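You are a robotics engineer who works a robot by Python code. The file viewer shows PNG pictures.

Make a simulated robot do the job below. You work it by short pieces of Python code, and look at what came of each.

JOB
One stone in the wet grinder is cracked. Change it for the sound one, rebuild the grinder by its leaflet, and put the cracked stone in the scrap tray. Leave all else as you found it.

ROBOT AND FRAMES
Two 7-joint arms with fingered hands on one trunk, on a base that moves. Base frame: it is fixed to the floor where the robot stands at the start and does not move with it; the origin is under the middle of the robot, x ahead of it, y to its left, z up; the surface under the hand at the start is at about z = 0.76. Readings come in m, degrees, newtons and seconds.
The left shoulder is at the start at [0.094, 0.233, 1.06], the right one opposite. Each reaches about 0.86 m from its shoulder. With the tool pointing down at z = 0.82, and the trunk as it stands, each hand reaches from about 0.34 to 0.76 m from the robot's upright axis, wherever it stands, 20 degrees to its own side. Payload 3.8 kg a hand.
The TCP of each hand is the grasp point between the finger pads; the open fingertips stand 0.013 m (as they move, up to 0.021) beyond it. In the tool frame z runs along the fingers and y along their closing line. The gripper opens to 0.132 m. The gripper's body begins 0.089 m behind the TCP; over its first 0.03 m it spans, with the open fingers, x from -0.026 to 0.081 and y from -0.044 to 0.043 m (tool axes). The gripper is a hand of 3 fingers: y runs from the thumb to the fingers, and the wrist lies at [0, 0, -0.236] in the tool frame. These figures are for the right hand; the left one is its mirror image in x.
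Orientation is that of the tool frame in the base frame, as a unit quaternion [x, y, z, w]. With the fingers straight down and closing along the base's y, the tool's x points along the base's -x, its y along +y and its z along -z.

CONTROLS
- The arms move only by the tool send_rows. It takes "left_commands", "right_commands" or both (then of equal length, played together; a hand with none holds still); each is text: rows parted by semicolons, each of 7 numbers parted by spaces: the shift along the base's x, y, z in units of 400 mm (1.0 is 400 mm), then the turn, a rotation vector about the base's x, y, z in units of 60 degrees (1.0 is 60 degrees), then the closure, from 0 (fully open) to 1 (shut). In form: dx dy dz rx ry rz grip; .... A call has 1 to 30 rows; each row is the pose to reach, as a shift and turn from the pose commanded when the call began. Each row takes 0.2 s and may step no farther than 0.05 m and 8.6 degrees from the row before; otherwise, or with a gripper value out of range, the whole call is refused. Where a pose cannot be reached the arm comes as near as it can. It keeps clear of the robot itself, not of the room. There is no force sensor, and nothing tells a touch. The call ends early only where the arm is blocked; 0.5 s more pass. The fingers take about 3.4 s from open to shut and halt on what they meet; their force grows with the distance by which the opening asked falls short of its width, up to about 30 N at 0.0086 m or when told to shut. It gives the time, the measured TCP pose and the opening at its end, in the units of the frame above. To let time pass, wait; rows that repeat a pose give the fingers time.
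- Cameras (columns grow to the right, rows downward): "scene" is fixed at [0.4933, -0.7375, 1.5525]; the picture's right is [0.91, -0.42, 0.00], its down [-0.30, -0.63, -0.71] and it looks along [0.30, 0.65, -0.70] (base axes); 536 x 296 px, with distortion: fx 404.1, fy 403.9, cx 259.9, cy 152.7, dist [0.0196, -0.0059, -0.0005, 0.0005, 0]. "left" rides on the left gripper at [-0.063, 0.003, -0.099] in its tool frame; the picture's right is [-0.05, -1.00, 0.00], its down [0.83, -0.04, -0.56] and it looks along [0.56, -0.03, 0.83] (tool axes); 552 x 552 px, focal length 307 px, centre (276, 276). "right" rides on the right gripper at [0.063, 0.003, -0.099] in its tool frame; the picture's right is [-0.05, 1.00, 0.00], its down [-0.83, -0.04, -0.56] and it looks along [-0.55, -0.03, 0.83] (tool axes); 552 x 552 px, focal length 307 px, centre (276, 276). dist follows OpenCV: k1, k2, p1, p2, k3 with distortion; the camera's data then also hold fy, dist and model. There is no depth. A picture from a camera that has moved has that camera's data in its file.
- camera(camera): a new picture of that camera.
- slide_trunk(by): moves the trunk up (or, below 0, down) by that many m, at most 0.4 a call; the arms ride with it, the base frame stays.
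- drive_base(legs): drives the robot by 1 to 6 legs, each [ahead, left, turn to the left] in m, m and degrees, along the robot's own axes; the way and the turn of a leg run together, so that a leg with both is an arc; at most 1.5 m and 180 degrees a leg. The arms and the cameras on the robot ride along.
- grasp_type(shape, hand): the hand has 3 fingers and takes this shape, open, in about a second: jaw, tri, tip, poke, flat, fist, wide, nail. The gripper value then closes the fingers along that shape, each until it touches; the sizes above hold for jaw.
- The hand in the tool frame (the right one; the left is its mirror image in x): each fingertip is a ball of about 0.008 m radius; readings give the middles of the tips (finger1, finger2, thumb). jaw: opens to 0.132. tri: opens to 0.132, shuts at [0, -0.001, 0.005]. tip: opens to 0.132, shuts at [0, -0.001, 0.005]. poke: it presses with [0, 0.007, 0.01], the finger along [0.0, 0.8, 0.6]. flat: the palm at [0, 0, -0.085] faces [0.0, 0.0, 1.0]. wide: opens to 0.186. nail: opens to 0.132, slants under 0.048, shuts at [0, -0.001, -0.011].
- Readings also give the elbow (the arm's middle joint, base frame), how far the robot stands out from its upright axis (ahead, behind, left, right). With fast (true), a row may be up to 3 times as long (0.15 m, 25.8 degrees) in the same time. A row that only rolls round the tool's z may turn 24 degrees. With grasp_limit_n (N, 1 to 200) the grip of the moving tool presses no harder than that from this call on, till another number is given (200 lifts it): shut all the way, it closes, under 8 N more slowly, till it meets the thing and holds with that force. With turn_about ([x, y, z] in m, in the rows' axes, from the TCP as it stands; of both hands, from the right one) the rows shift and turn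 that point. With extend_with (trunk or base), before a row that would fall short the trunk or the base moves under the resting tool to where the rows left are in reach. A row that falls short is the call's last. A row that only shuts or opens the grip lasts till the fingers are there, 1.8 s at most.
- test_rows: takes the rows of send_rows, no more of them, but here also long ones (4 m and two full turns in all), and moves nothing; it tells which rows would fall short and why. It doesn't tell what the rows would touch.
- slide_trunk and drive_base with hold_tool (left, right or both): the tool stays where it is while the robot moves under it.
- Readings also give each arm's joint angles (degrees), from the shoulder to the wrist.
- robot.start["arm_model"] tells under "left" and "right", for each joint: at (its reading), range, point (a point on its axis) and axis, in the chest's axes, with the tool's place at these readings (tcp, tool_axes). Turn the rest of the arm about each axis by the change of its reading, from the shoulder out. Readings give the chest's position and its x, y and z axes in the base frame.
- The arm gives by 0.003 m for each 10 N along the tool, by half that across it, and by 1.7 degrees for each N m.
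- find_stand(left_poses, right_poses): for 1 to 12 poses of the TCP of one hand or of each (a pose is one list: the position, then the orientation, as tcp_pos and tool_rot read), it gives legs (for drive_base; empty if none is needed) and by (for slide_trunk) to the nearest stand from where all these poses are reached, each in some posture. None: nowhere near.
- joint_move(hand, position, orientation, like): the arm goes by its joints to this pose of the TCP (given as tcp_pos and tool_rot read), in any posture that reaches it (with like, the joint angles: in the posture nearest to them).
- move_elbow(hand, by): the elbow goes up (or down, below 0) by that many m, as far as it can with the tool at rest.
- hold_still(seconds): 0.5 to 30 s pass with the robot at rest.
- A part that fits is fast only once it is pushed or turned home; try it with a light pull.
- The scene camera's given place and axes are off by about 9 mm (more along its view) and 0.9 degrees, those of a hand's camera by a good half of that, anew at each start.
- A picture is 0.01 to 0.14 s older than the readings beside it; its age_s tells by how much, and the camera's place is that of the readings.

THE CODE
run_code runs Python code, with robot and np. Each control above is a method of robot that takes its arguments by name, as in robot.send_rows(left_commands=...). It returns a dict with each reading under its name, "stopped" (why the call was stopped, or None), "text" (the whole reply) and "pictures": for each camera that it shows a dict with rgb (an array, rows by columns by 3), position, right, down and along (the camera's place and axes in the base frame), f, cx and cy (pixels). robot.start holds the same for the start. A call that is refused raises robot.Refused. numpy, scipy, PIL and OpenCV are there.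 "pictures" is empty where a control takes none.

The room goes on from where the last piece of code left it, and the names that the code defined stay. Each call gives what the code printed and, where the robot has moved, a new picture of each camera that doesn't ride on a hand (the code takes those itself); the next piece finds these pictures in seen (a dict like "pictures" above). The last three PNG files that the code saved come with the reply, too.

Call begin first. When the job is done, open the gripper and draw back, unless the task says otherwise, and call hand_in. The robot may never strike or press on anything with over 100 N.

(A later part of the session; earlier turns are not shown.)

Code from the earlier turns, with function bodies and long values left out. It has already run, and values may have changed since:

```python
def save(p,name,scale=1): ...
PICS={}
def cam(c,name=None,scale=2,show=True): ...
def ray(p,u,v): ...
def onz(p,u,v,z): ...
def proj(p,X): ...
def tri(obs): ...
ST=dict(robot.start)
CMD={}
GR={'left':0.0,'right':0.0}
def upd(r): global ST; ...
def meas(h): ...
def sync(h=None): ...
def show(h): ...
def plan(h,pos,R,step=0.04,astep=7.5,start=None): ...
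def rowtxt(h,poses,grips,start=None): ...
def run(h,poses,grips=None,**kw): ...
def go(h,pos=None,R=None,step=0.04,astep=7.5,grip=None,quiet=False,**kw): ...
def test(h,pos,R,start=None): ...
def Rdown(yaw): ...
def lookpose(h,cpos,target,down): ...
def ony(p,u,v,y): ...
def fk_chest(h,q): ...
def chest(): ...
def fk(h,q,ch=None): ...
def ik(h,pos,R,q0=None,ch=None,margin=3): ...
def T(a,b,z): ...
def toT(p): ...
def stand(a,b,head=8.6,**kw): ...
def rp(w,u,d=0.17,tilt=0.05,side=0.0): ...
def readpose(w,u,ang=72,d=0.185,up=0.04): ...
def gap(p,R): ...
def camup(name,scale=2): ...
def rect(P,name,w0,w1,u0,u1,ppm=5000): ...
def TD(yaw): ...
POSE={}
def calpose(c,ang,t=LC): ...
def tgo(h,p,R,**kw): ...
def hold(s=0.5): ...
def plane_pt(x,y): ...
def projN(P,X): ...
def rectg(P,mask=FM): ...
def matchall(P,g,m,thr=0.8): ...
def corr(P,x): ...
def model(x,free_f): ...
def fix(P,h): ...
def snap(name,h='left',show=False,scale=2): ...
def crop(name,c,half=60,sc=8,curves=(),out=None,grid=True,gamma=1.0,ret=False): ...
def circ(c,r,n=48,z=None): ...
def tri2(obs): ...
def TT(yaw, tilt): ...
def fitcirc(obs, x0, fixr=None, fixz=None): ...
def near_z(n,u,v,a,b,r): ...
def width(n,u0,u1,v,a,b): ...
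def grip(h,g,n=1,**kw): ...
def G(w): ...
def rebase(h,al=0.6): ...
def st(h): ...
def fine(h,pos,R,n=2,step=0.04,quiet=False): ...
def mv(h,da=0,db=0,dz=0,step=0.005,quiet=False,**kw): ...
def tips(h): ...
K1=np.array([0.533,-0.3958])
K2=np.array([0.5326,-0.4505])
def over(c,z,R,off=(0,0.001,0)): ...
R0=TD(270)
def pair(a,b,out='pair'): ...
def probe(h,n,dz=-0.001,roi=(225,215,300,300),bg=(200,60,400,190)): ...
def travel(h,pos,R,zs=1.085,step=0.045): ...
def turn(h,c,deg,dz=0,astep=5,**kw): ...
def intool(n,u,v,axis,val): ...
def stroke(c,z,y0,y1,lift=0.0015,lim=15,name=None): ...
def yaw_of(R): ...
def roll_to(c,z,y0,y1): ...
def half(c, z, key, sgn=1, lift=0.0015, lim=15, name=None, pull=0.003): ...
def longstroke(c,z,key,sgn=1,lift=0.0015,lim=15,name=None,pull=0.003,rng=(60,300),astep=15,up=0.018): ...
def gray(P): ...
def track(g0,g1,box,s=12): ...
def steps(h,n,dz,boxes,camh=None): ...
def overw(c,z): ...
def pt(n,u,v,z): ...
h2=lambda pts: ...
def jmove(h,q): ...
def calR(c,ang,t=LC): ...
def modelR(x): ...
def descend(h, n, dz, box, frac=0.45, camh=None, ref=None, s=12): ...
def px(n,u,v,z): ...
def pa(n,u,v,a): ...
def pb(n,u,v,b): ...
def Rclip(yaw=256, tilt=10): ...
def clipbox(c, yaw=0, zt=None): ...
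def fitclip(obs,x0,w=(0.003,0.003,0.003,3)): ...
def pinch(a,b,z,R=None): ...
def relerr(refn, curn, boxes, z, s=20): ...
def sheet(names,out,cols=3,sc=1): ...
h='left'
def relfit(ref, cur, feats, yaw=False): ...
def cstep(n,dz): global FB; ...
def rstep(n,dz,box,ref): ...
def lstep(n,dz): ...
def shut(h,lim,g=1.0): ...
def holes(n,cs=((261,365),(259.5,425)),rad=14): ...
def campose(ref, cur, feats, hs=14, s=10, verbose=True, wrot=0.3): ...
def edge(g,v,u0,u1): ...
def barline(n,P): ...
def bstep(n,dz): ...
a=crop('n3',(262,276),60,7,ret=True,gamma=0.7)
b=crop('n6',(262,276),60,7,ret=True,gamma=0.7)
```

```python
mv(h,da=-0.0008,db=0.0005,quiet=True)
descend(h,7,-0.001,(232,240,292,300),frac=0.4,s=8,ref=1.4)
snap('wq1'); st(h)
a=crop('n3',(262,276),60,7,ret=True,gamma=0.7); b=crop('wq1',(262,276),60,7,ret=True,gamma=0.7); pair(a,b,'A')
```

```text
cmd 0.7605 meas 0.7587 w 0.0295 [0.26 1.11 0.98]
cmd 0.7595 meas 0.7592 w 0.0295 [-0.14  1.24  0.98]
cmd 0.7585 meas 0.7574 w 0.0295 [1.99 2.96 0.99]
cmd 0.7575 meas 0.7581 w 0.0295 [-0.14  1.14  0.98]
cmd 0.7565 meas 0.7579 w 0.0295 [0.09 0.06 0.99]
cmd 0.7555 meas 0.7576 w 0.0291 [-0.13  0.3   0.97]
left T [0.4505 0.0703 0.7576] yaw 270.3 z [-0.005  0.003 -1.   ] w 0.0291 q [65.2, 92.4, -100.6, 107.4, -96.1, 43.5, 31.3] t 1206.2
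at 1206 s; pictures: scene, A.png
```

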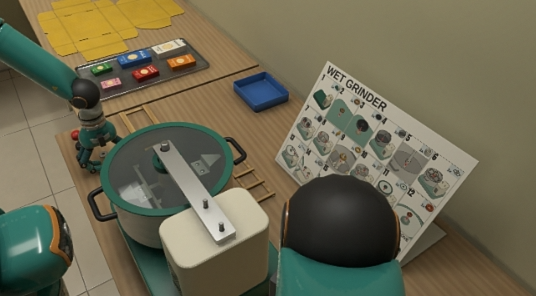

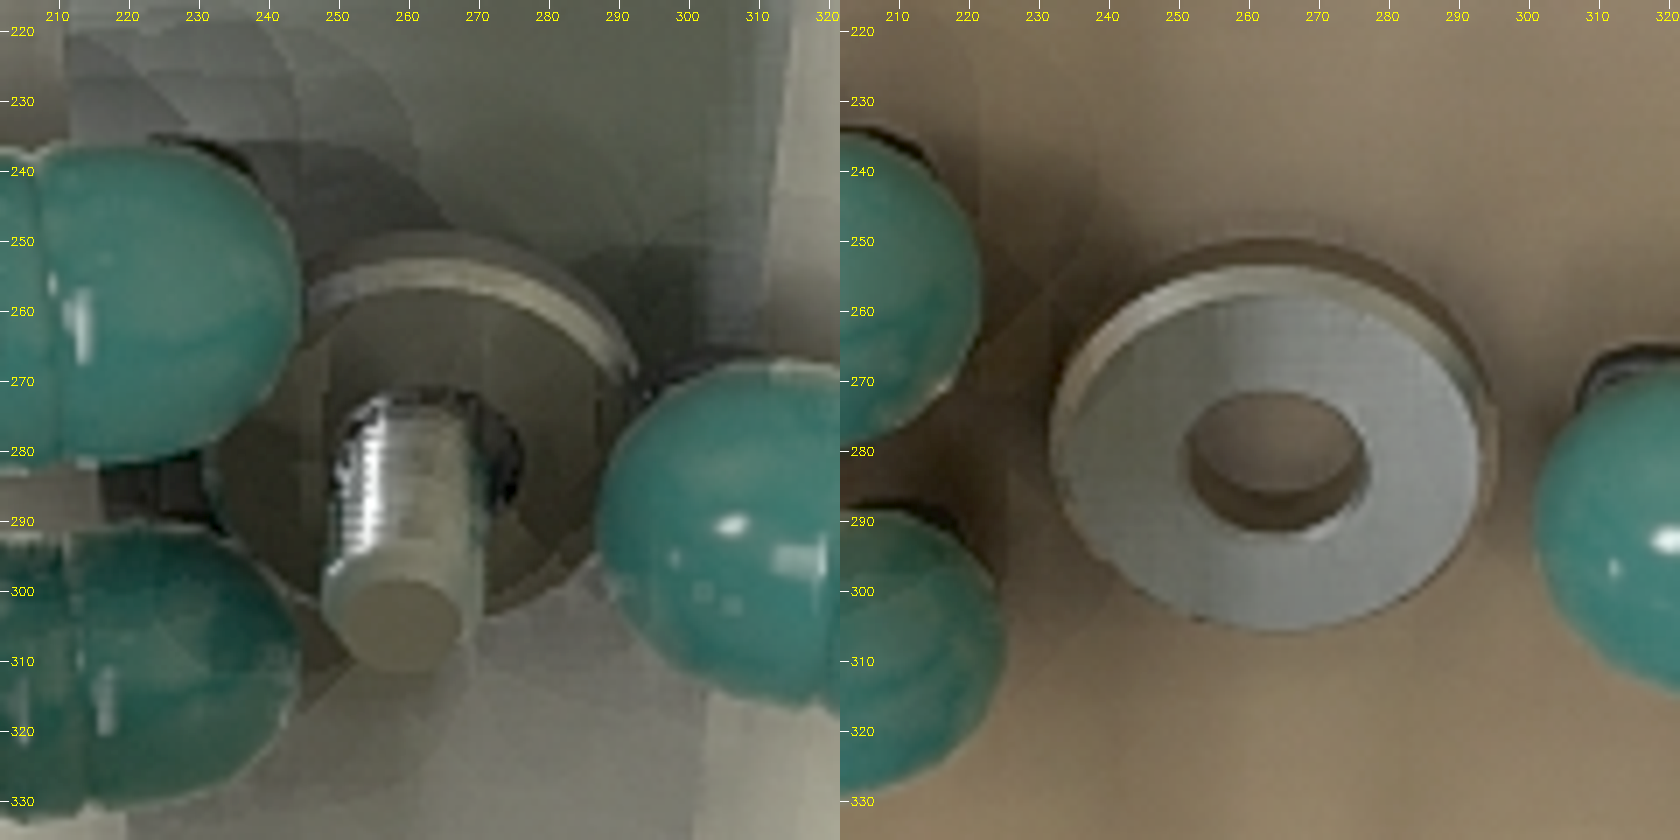

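```python
mv(h,dz=0.0013,quiet=True)
shut(h,5); snap('wq2'); print(np.array(ST['left_fingertips']))
mv(h,dz=0.016,step=0.008); snap('wq3'); print(np.array(ST['left_fingertips']))
a=crop('wq2',(262,276),60,7,ret=True,gamma=0.7); b=crop('wq3',(262,276),60,7,ret=True,gamma=0.7); pair(a,b,'A')
```

```text
shut w 0.0161
[[-0.0114  0.0147 -0.0115]
 [ 0.0121  0.0154 -0.0106]
 [-0.0003 -0.0178 -0.0126]]
left T [0.4493 0.0694 0.7726] yaw 270.3 z [-0.003  0.003 -1.   ] w 0.0138 q [66.3, 94.6, -99.6, 109.4, -95.2, 45.3, 30.7] t 1208.8
[[-0.0116  0.0143 -0.0107]
 [ 0.0123  0.014  -0.0106]
 [ 0.0006 -0.0165 -0.0113]]
at 1209 s; pictures: scene, A.png
```

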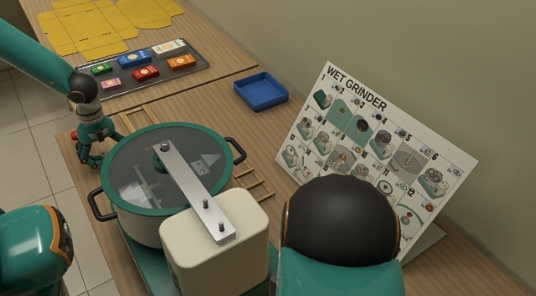

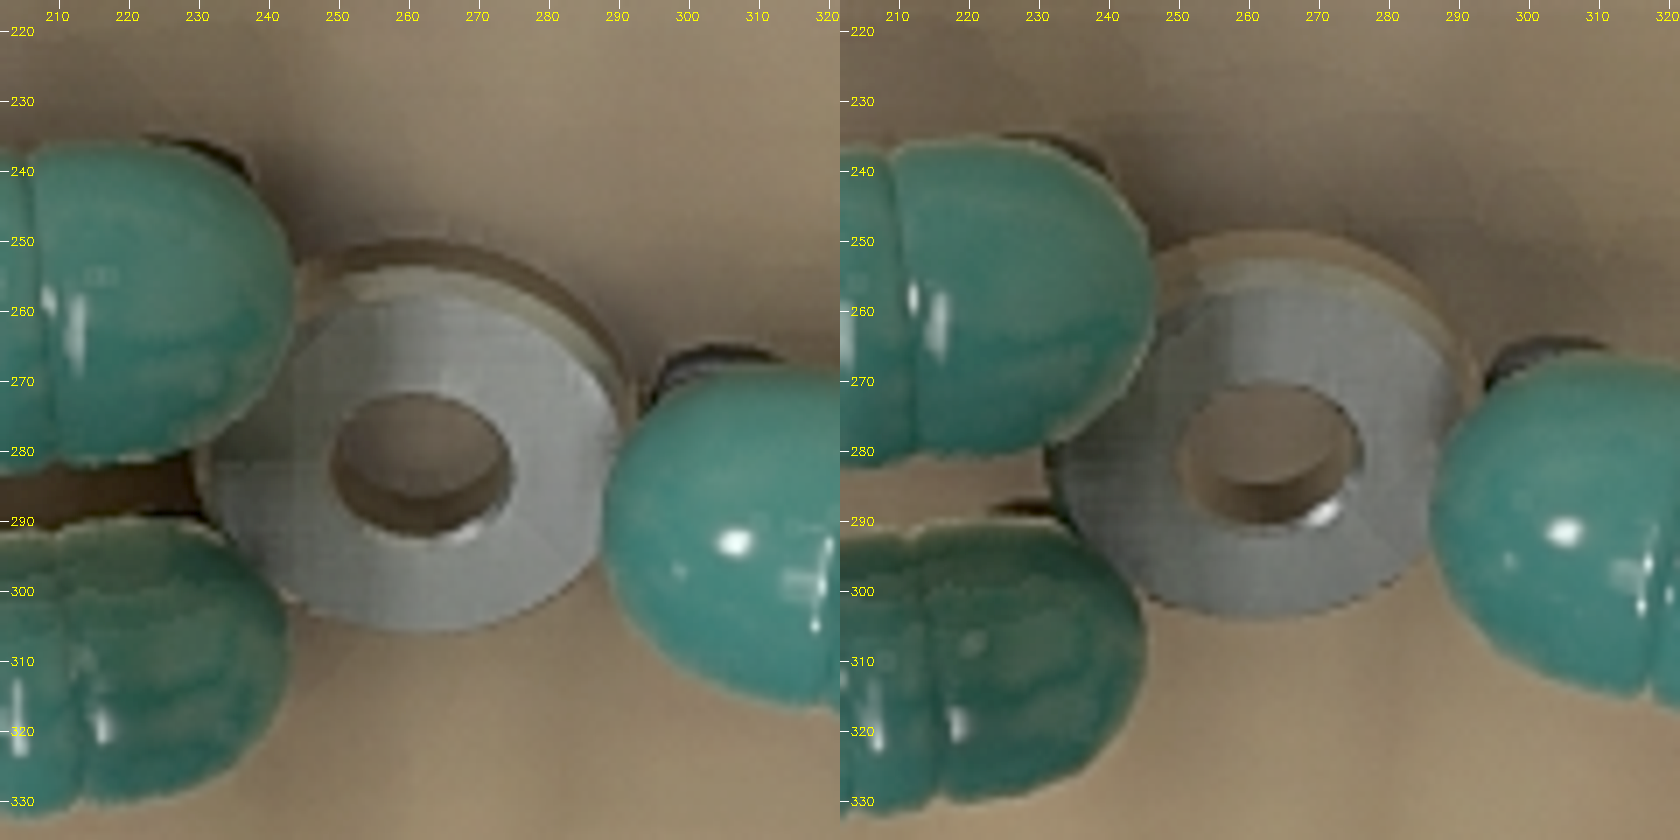

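```python
mv(h,dz=1.055-CMD[h][0][2],step=0.045,quiet=True)
snap('wq4')
t=track(gray(PICS['wq3']),gray(PICS['wq4']),(246,250,288,302),8); print(t,ST['left_gripper_width'])
if ST['left_gripper_width']>0.0115:
    ps=plan(h,overw(K2,1.055),R0,0.045,7.5)+[(overw(K2,1.055),R0)]+[(overw(K2,z),R0) for z in (1.047,1.040)]
    run(h,ps); st(h)
snap('wq5')
a=crop('wq4',(262,276),60,7,ret=True,gamma=0.7); b=crop('wq5',(262,276),60,7,ret=True,gamma=0.7); pair(a,b,'A'); print(K1,K2)
```

```text
[-0.15  0.14  0.58] 0.014
left T [ 0.5336 -0.451   1.0395] yaw 270.3 z [-0.005  0.003 -1.   ] w 0.0131 q [108.1, 28.8, -74.2, 92.0, -77.3, 90.5, 86.0] t 1214.1
[ 0.533  -0.3958] [ 0.5326 -0.4505]
at 1214 s; pictures: scene, A.png
```

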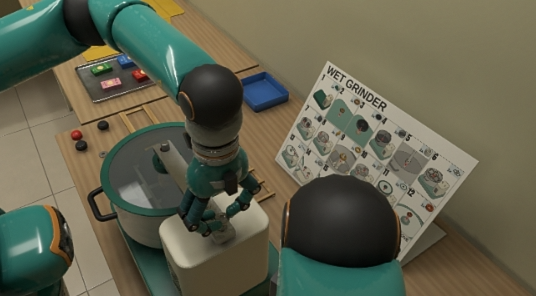

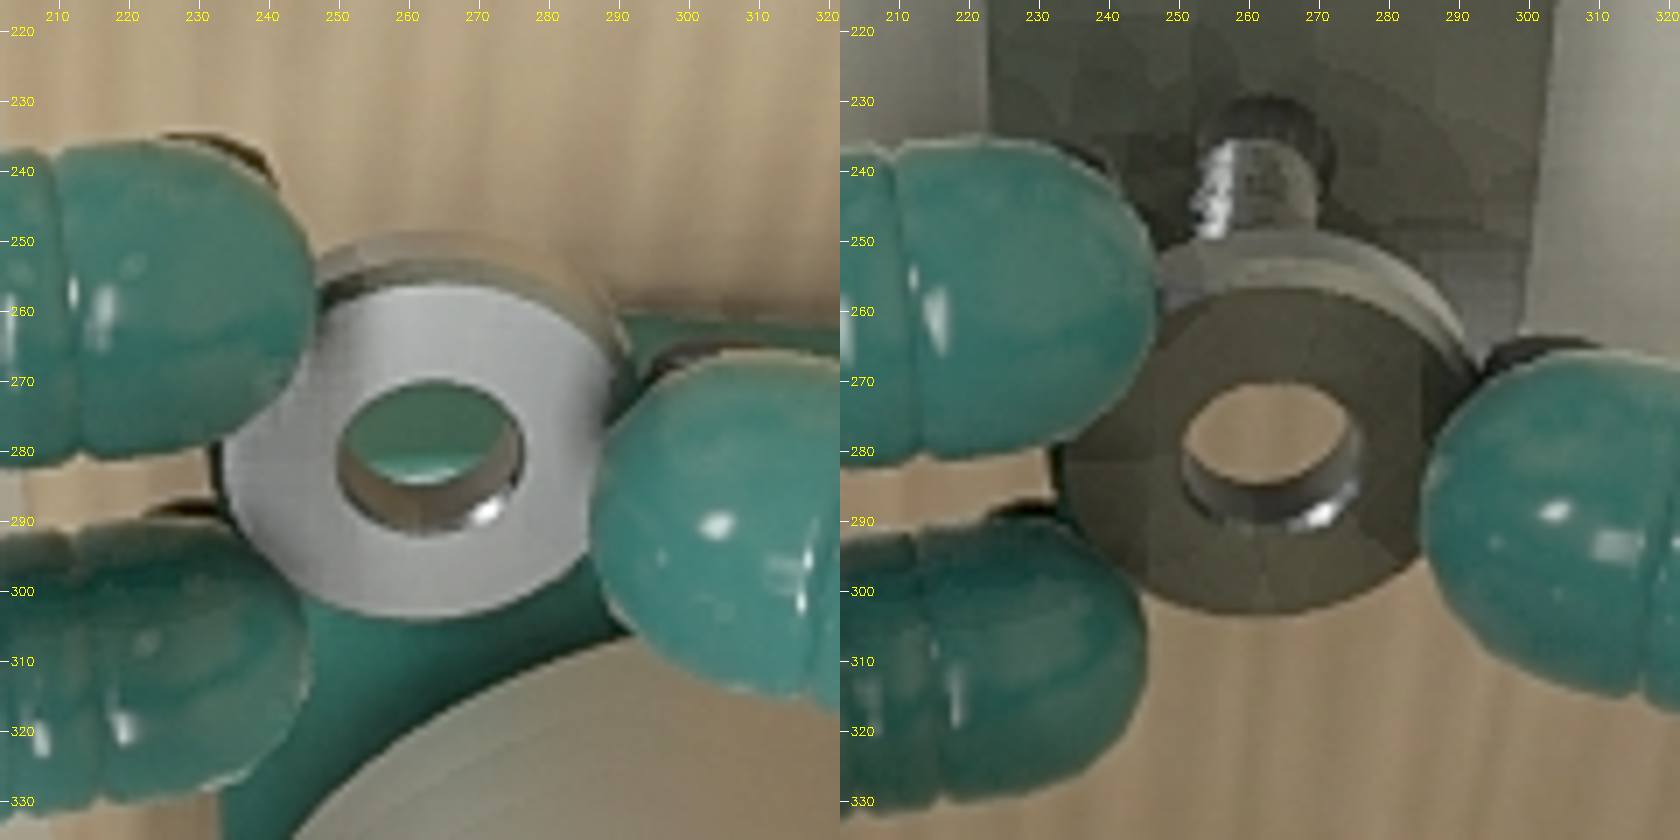

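```python
mv(h,da=-0.0009,dz=-0.006,step=0.004)
snap('wq6')
a=crop('n5',(262,272),35,12,ret=True,gamma=0.6); b=crop('wq6',(262,272),35,12,ret=True,gamma=0.6); pair(a,b,'A')
```

```text
left T [ 0.5323 -0.4502  1.0342] yaw 270.3 z [-0.007  0.002 -1.   ] w 0.0131 q [107.5, 28.9, -74.5, 92.6, -77.8, 89.9, 86.4] t 1214.9
at 1215 s; pictures: scene, A.png
```

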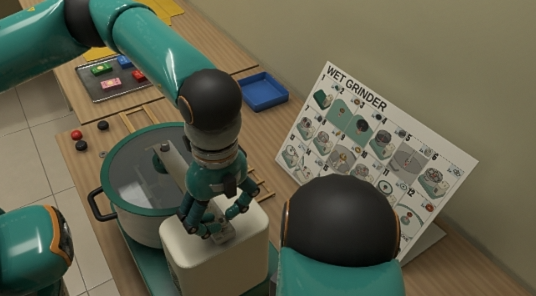

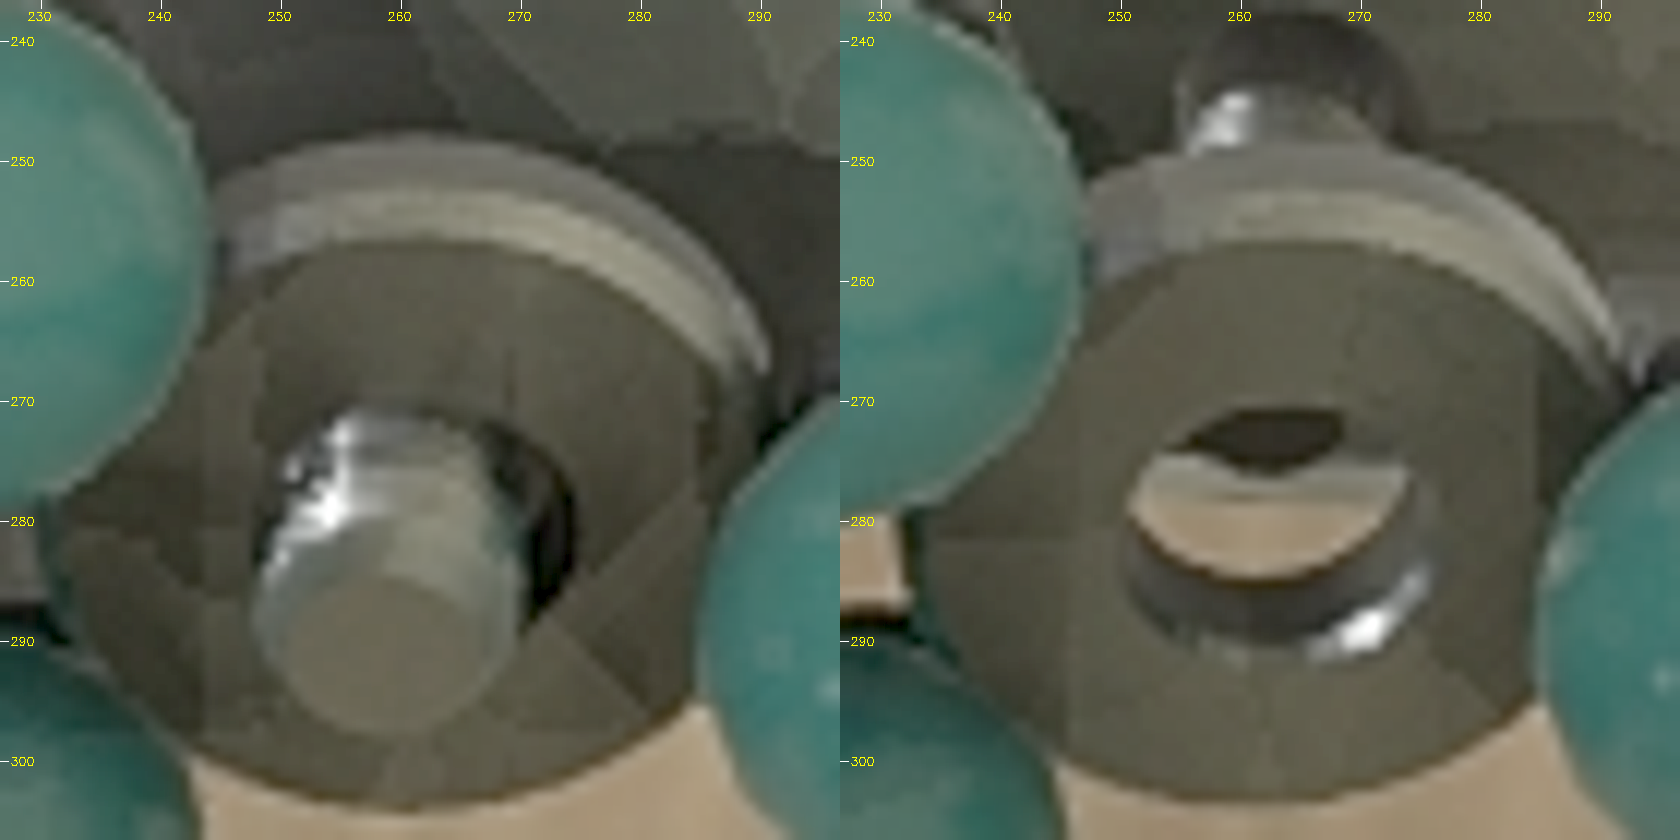

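```python
WB=(246,249,290,268)
ok=rstep(5,-0.002,WB,'wq6')
snap('wq7')
a=crop('n5',(262,272),35,12,ret=True,gamma=0.6); b=crop('wq7',(262,272),35,12,ret=True,gamma=0.6); pair(a,b,'A')
```

```text
cmd 1.0320 meas 1.0331 w 0.0131 part [-0.03  0.06  0.99]
cmd 1.0300 meas 1.0306 w 0.0131 part [-0.05  0.07  0.98]
cmd 1.0280 meas 1.0292 w 0.0131 part [-0.07  0.09  0.97]
cmd 1.0260 meas 1.0258 w 0.0131 part [-0.11  0.14  0.95]
cmd 1.0240 meas 1.0220 w 0.0131 part [-0.16  0.16  0.93]
at 1217 s; pictures: scene, A.png
```

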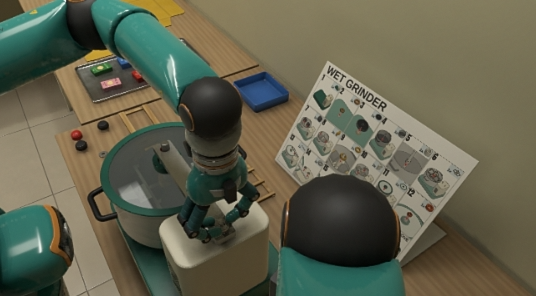

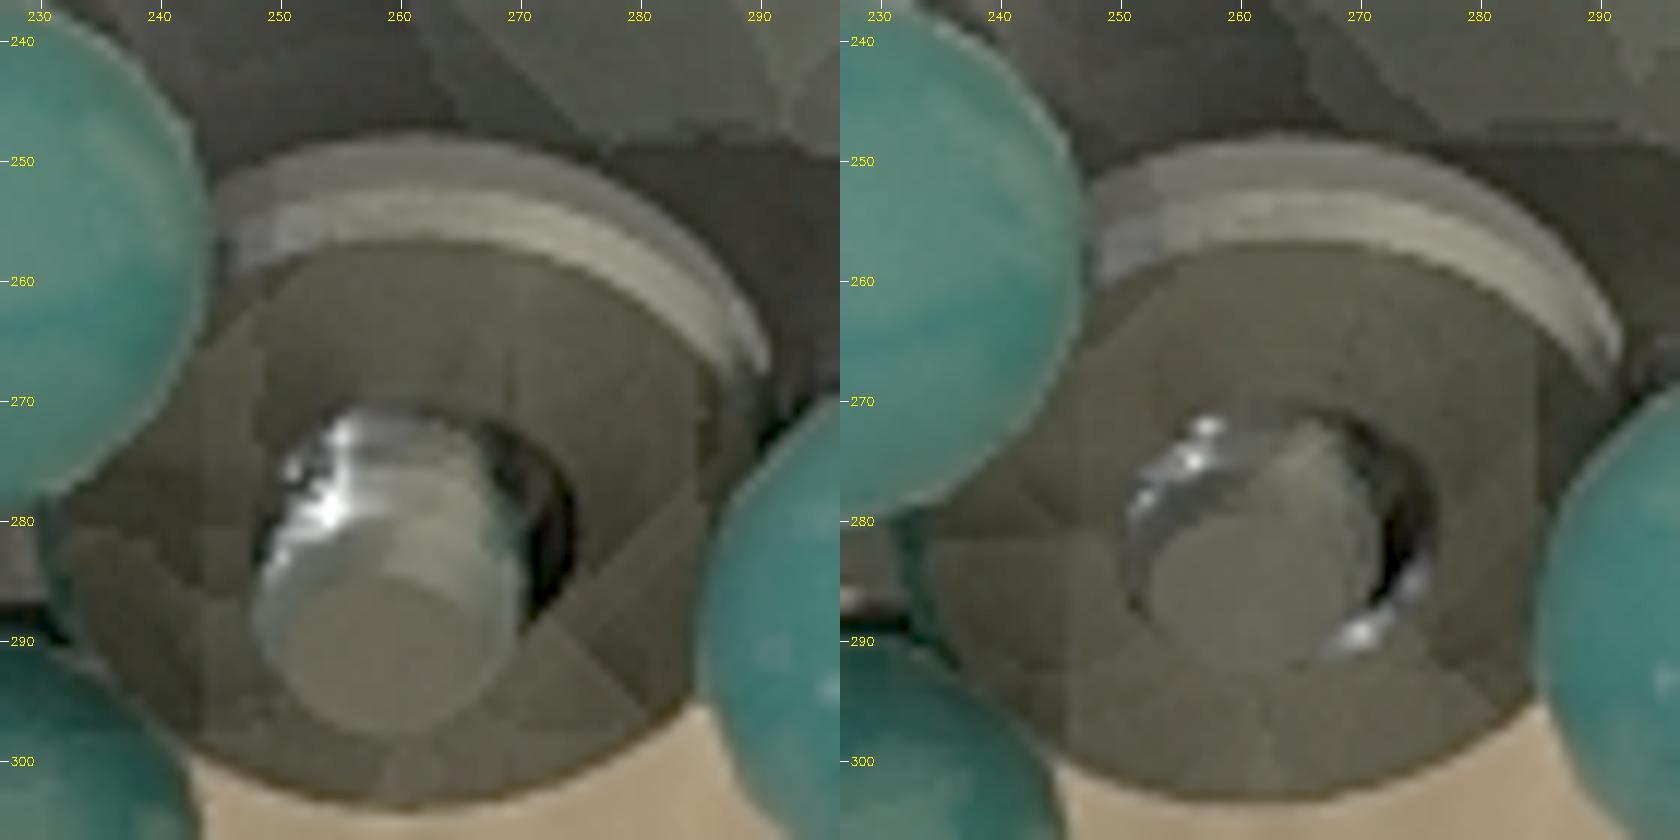

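```python
mv(h,da=-0.0004,quiet=True)
mv(h,dz=1.0135-CMD[h][0][2],step=0.002)
snap('wq8')
print(grip(h,G(0.028),2)[0])
snap('wq9')
mv(h,dz=0.027,step=0.008); snap('wq10')
a=crop('wq8',(262,276),45,6,ret=True,gamma=0.7); b=crop('wq9',(262,276),45,6,ret=True,gamma=0.7); c=crop('n2',(262,276),45,6,ret=True,gamma=0.7); pair(np.hstack([a,b]),c,'A')
a=crop('n0',(262,240),45,9,ret=True,gamma=0.7); b=crop('wq10',(262,240),45,9,ret=True,gamma=0.7); pair(a,b,'B')
travel(h,T(0.4512,0.1138,0.79),R0,zs=1.06)
fine(h,T(0.4512,0.1138,0.775),R0,step=0.008)
fine(h,T(0.4512,0.1138,0.7615),R0,step=0.005)
snap('wr0')
a=crop('wq0',(262,276),60,7,ret=True,gamma=0.7); b=crop('wr0',(262,276),60,7,ret=True,gamma=0.7); pair(a,b,'C')
print(track(gray(PICS['wq0']),gray(PICS['wr0']),(228,240,294,300),12))
```

```text
left T [ 0.5324 -0.4512  1.0136] yaw 270.3 z [-0.007  0.002 -1.   ] w 0.013 q [105.8, 28.4, -75.8, 93.5, -79.7, 88.2, 87.0] t 1219.3
0.0293
left T [ 0.532  -0.4507  1.0408] yaw 270.3 z [-0.007  0.002 -1.   ] w 0.0292 q [108.0, 29.0, -74.1, 92.4, -77.3, 90.5, 86.2] t 1221.9
left T [0.4515 0.1143 0.7741] yaw 269.8 z [ 0.  0. -1.] w 0.0292 q [61.3, 97.3, -94.9, 103.6, -88.2, 44.2, 18.5] t 1229.0
left T [0.4516 0.114  0.7616] yaw 269.9 z [-0.004  0.002 -1.   ] w 0.0292 q [60.3, 95.5, -95.1, 102.2, -89.1, 43.5, 19.3] t 1231.2
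[ 1.77 -2.67  0.96]
at 1231 s; pictures: scene, A.png, B.png, C.png
```

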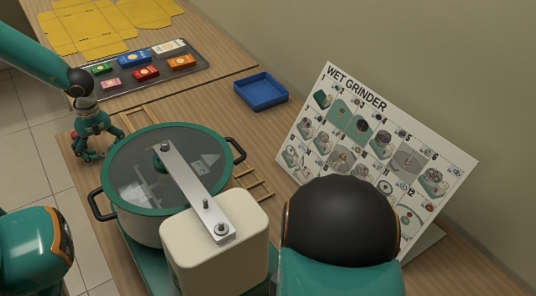

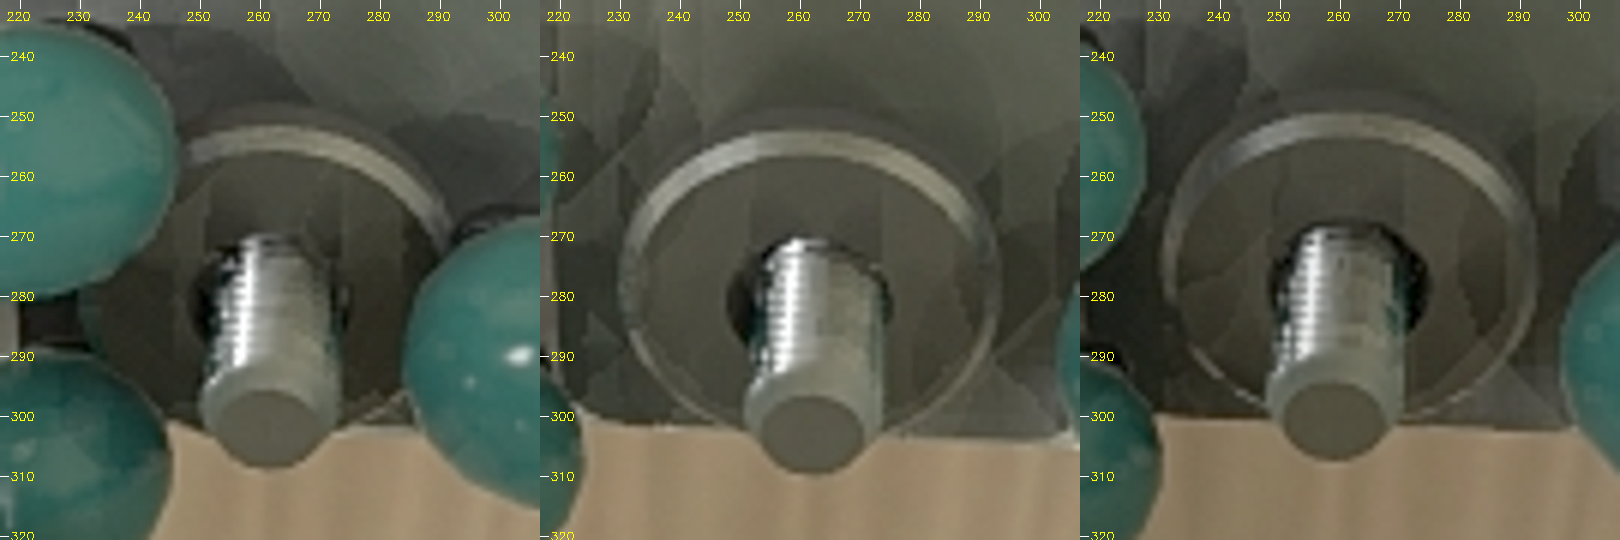

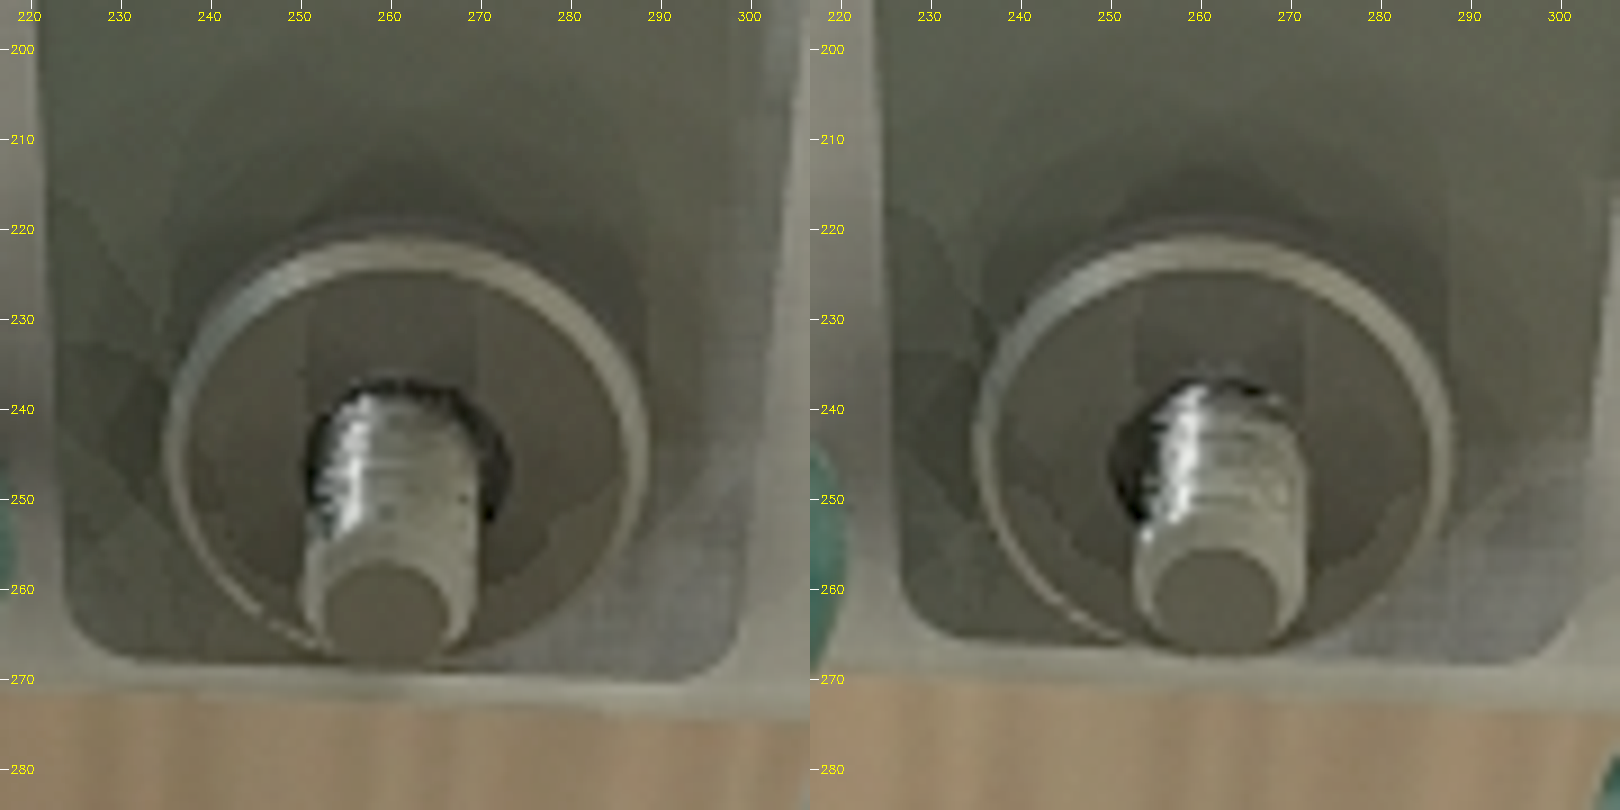

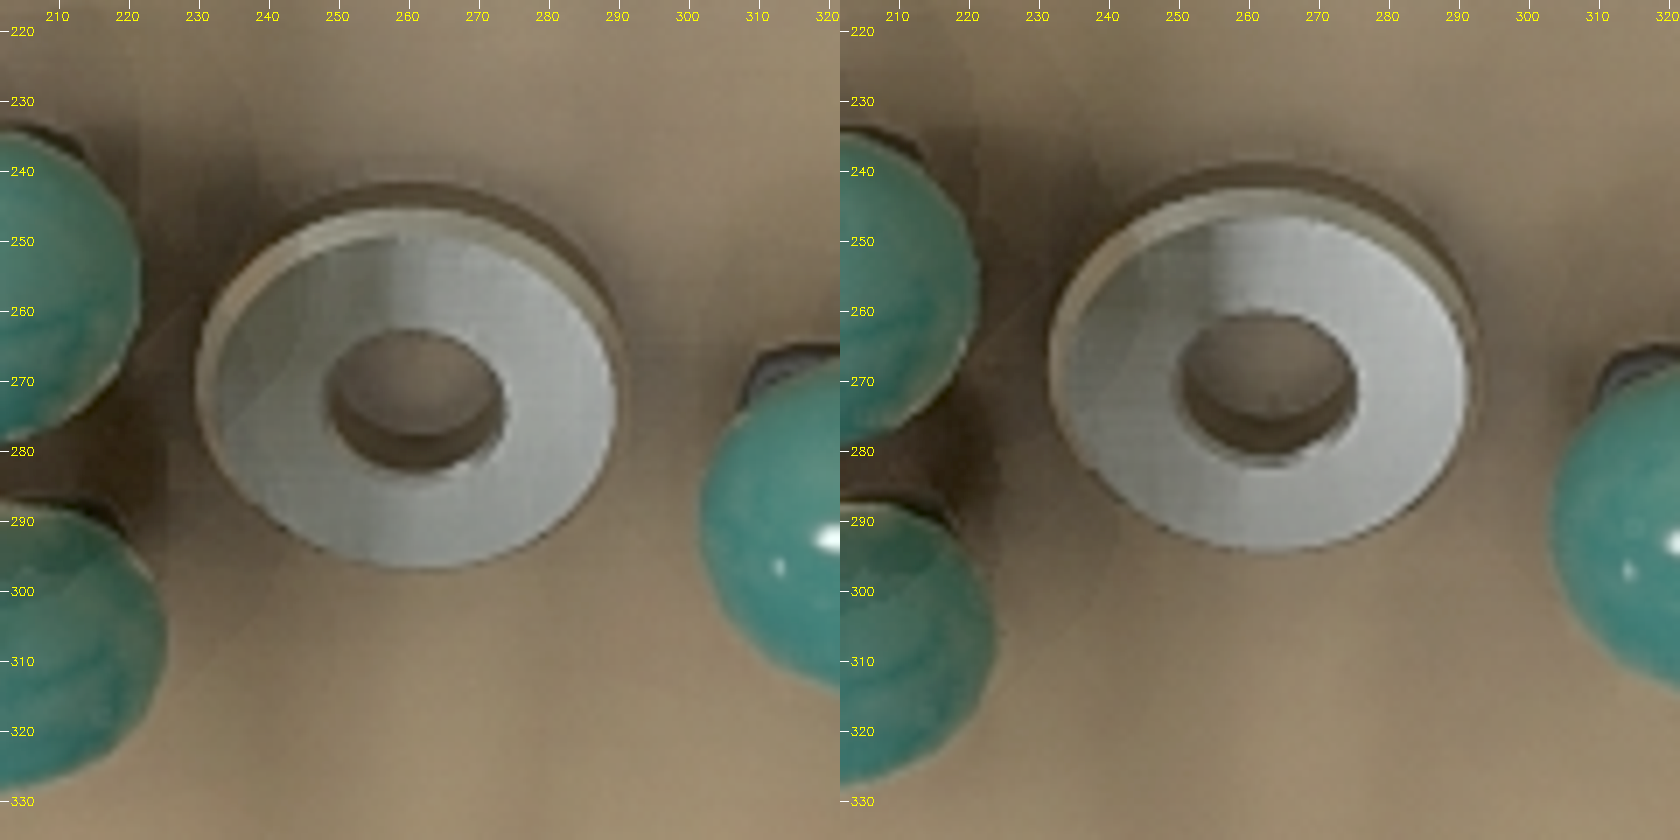

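```python
mv(h,da=-0.0002,db=0.0014,quiet=True)
descend(h,7,-0.001,(232,240,292,300),frac=0.4,s=8,ref=1.4)
snap('wr1'); t=track(gray(PICS['wq1']),gray(PICS['wr1']),(230,246,296,308),10); print(t)
if np.hypot(t[0],t[1])<3.5:
    mv(h,dz=0.0013,quiet=True)
    shut(h,5); snap('wr2')
    mv(h,dz=0.016,step=0.008); snap('wr3')
    a=crop('wr2',(262,276),60,7,ret=True,gamma=0.7); b=crop('wr3',(262,276),60,7,ret=True,gamma=0.7); pair(a,b,'A')
```

```text
cmd 0.7605 meas 0.7606 w 0.0292 [-0.21  1.5   0.97]
cmd 0.7595 meas 0.7595 w 0.0292 [-0.23  1.59  0.97]
cmd 0.7585 meas 0.7592 w 0.0292 [-0.12  1.24  0.98]
cmd 0.7575 meas 0.7579 w 0.0292 [-0.13  1.6   0.98]
cmd 0.7565 meas 0.7567 w 0.0292 [0.08 1.09 0.99]
cmd 0.7555 meas 0.7565 w 0.0292 [0.18 0.15 0.99]
cmd 0.7545 meas 0.7562 w 0.0298 [0.51 0.66 0.97]
[-0.25  0.01  0.98]
shut w 0.0144
left T [0.4525 0.1142 0.7725] yaw 270.0 z [-0.003 -0.003 -1.   ] w 0.0141 q [60.6, 96.9, -94.3, 103.1, -88.3, 44.5, 18.7] t 1238.5
at 1238 s; pictures: scene, A.png
```

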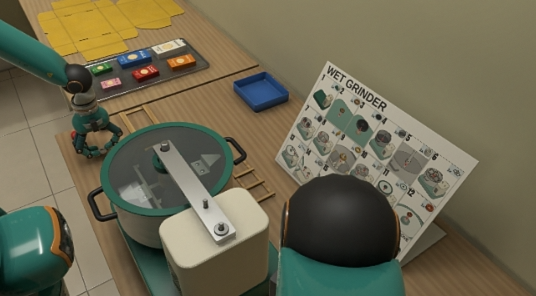

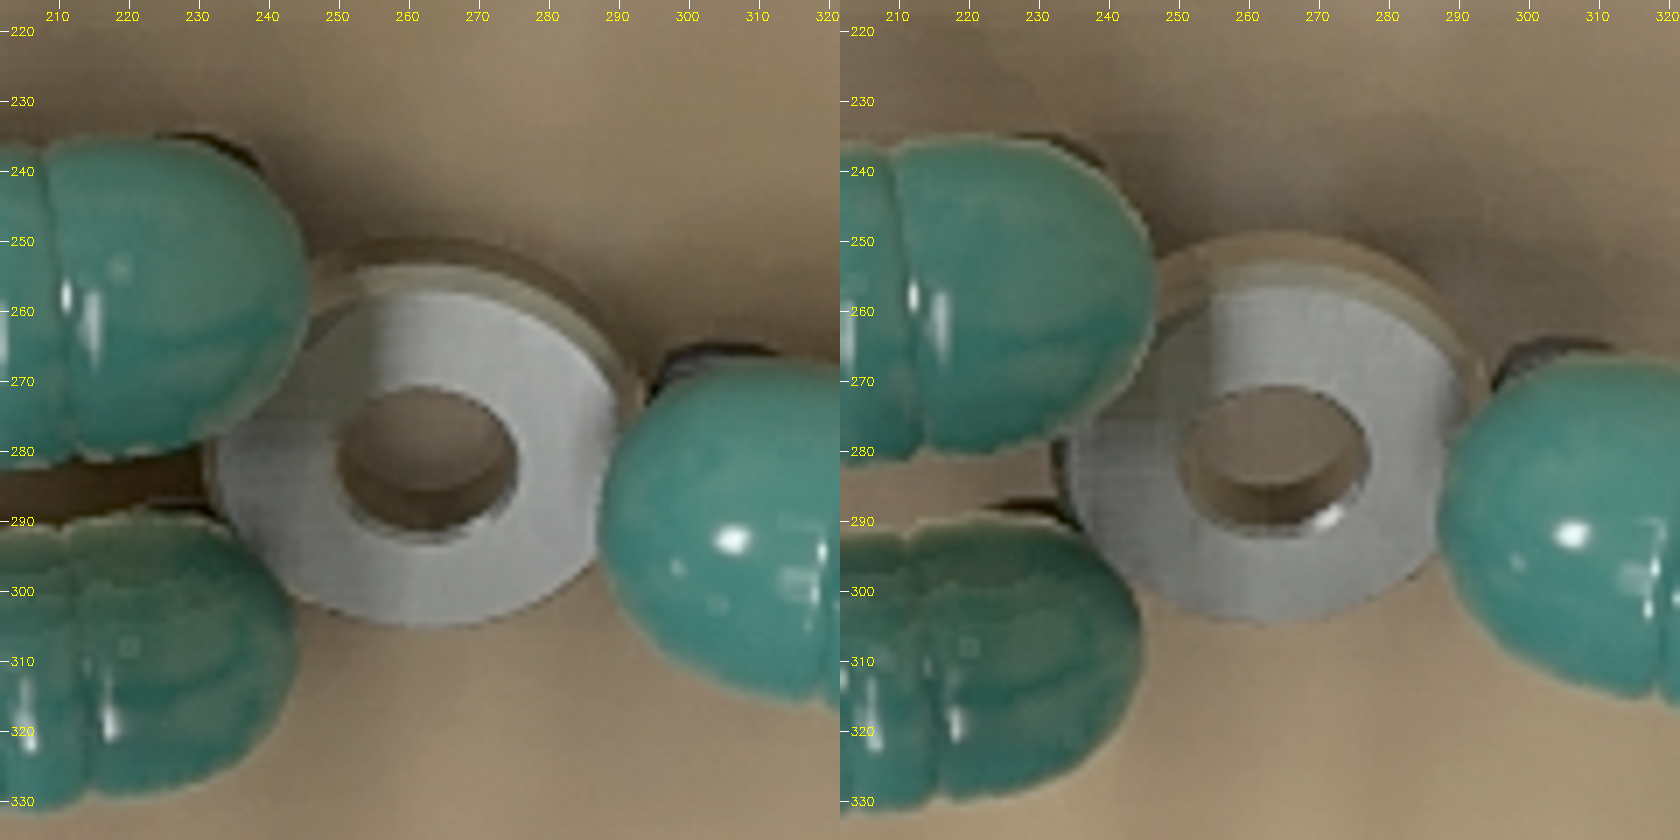

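```python
mv(h,dz=1.055-CMD[h][0][2],step=0.045,quiet=True)
snap('wr4'); print(ST['left_gripper_width'])
c=K1+[-0.0013,0]
if ST['left_gripper_width']>0.0115:
    ps=plan(h,overw(c,1.055),R0,0.045,7.5)+[(overw(c,1.055),R0)]+[(overw(c,z),R0) for z in (1.047,1.040,1.037,1.0345)]
    run(h,ps); st(h)
snap('wr5')
a=crop('wq6',(262,272),35,12,ret=True,gamma=0.6); b=crop('wr5',(262,272),35,12,ret=True,gamma=0.6); pair(a,b,'A')
```

```text
0.0123
left T [ 0.5341 -0.3967  1.0364] yaw 270.0 z [-0.003 -0.003 -1.   ] w 0.0117 q [105.4, 38.2, -74.0, 101.1, -77.6, 89.9, 85.1] t 1244.2
at 1244 s; pictures: scene, A.png
```

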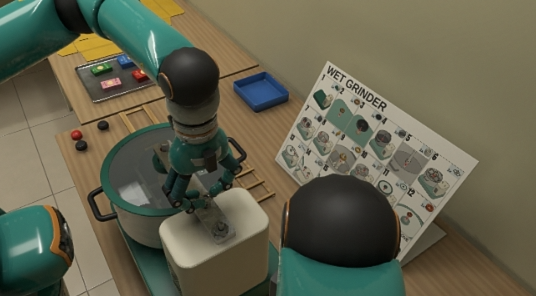

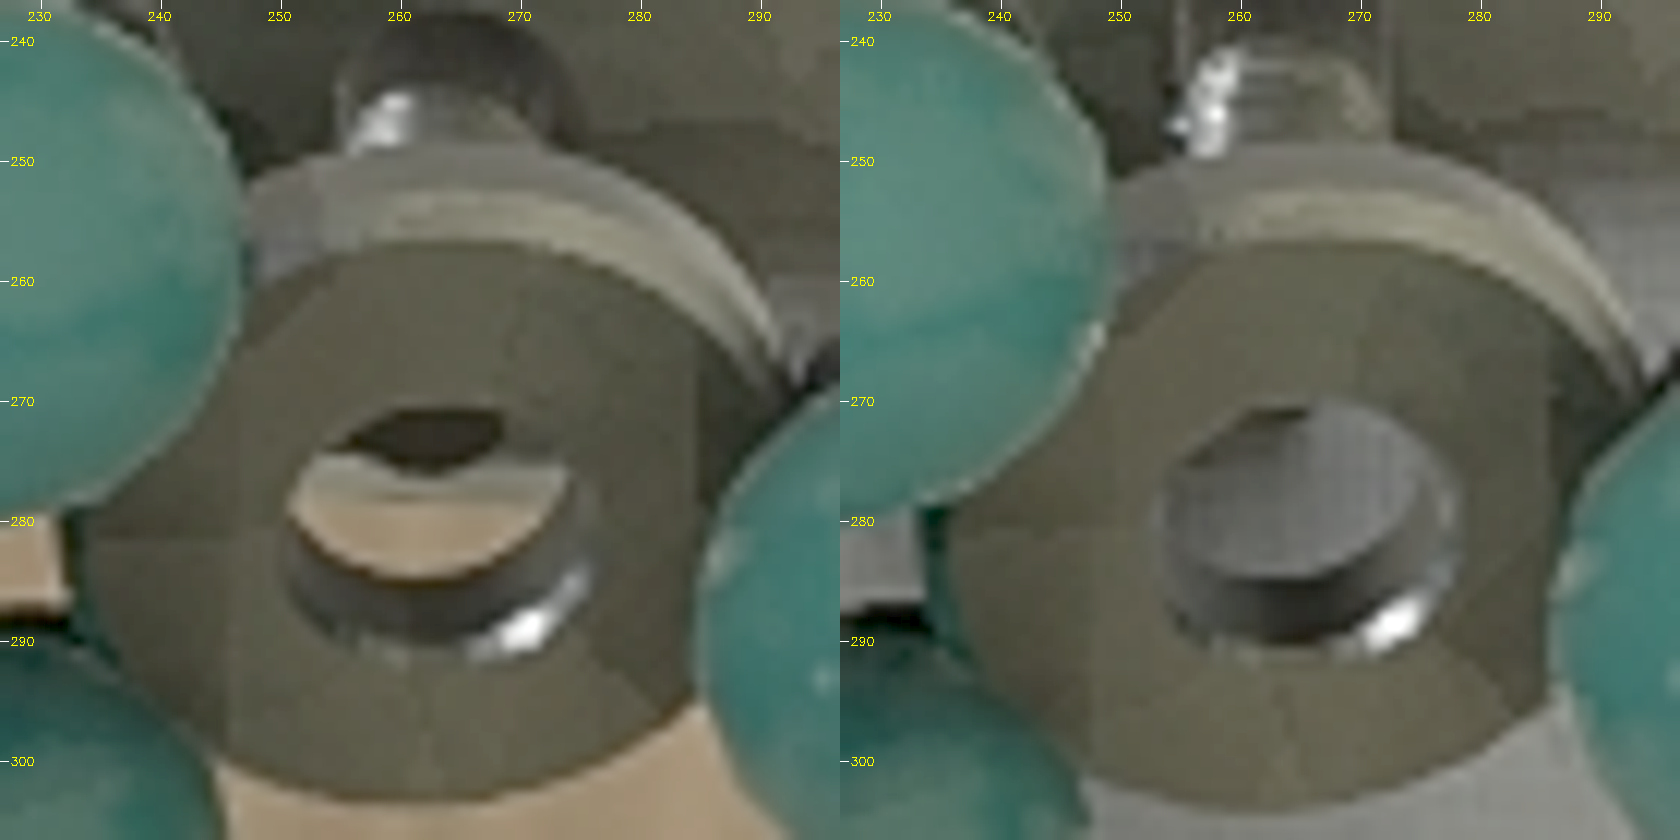

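```python
mv(h,da=-0.0007,db=0.0008,dz=-0.002)
snap('wr6')
a=crop('wq6',(262,272),35,12,ret=True,gamma=0.6); b=crop('wr6',(262,272),35,12,ret=True,gamma=0.6); pair(a,b,'A')
```

```text
left T [ 0.5325 -0.3955  1.0327] yaw 270.0 z [-0.003 -0.003 -1.   ] w 0.0117 q [105.1, 38.4, -74.1, 101.5, -77.8, 89.7, 85.2] t 1244.6
at 1245 s; pictures: scene, A.png
```

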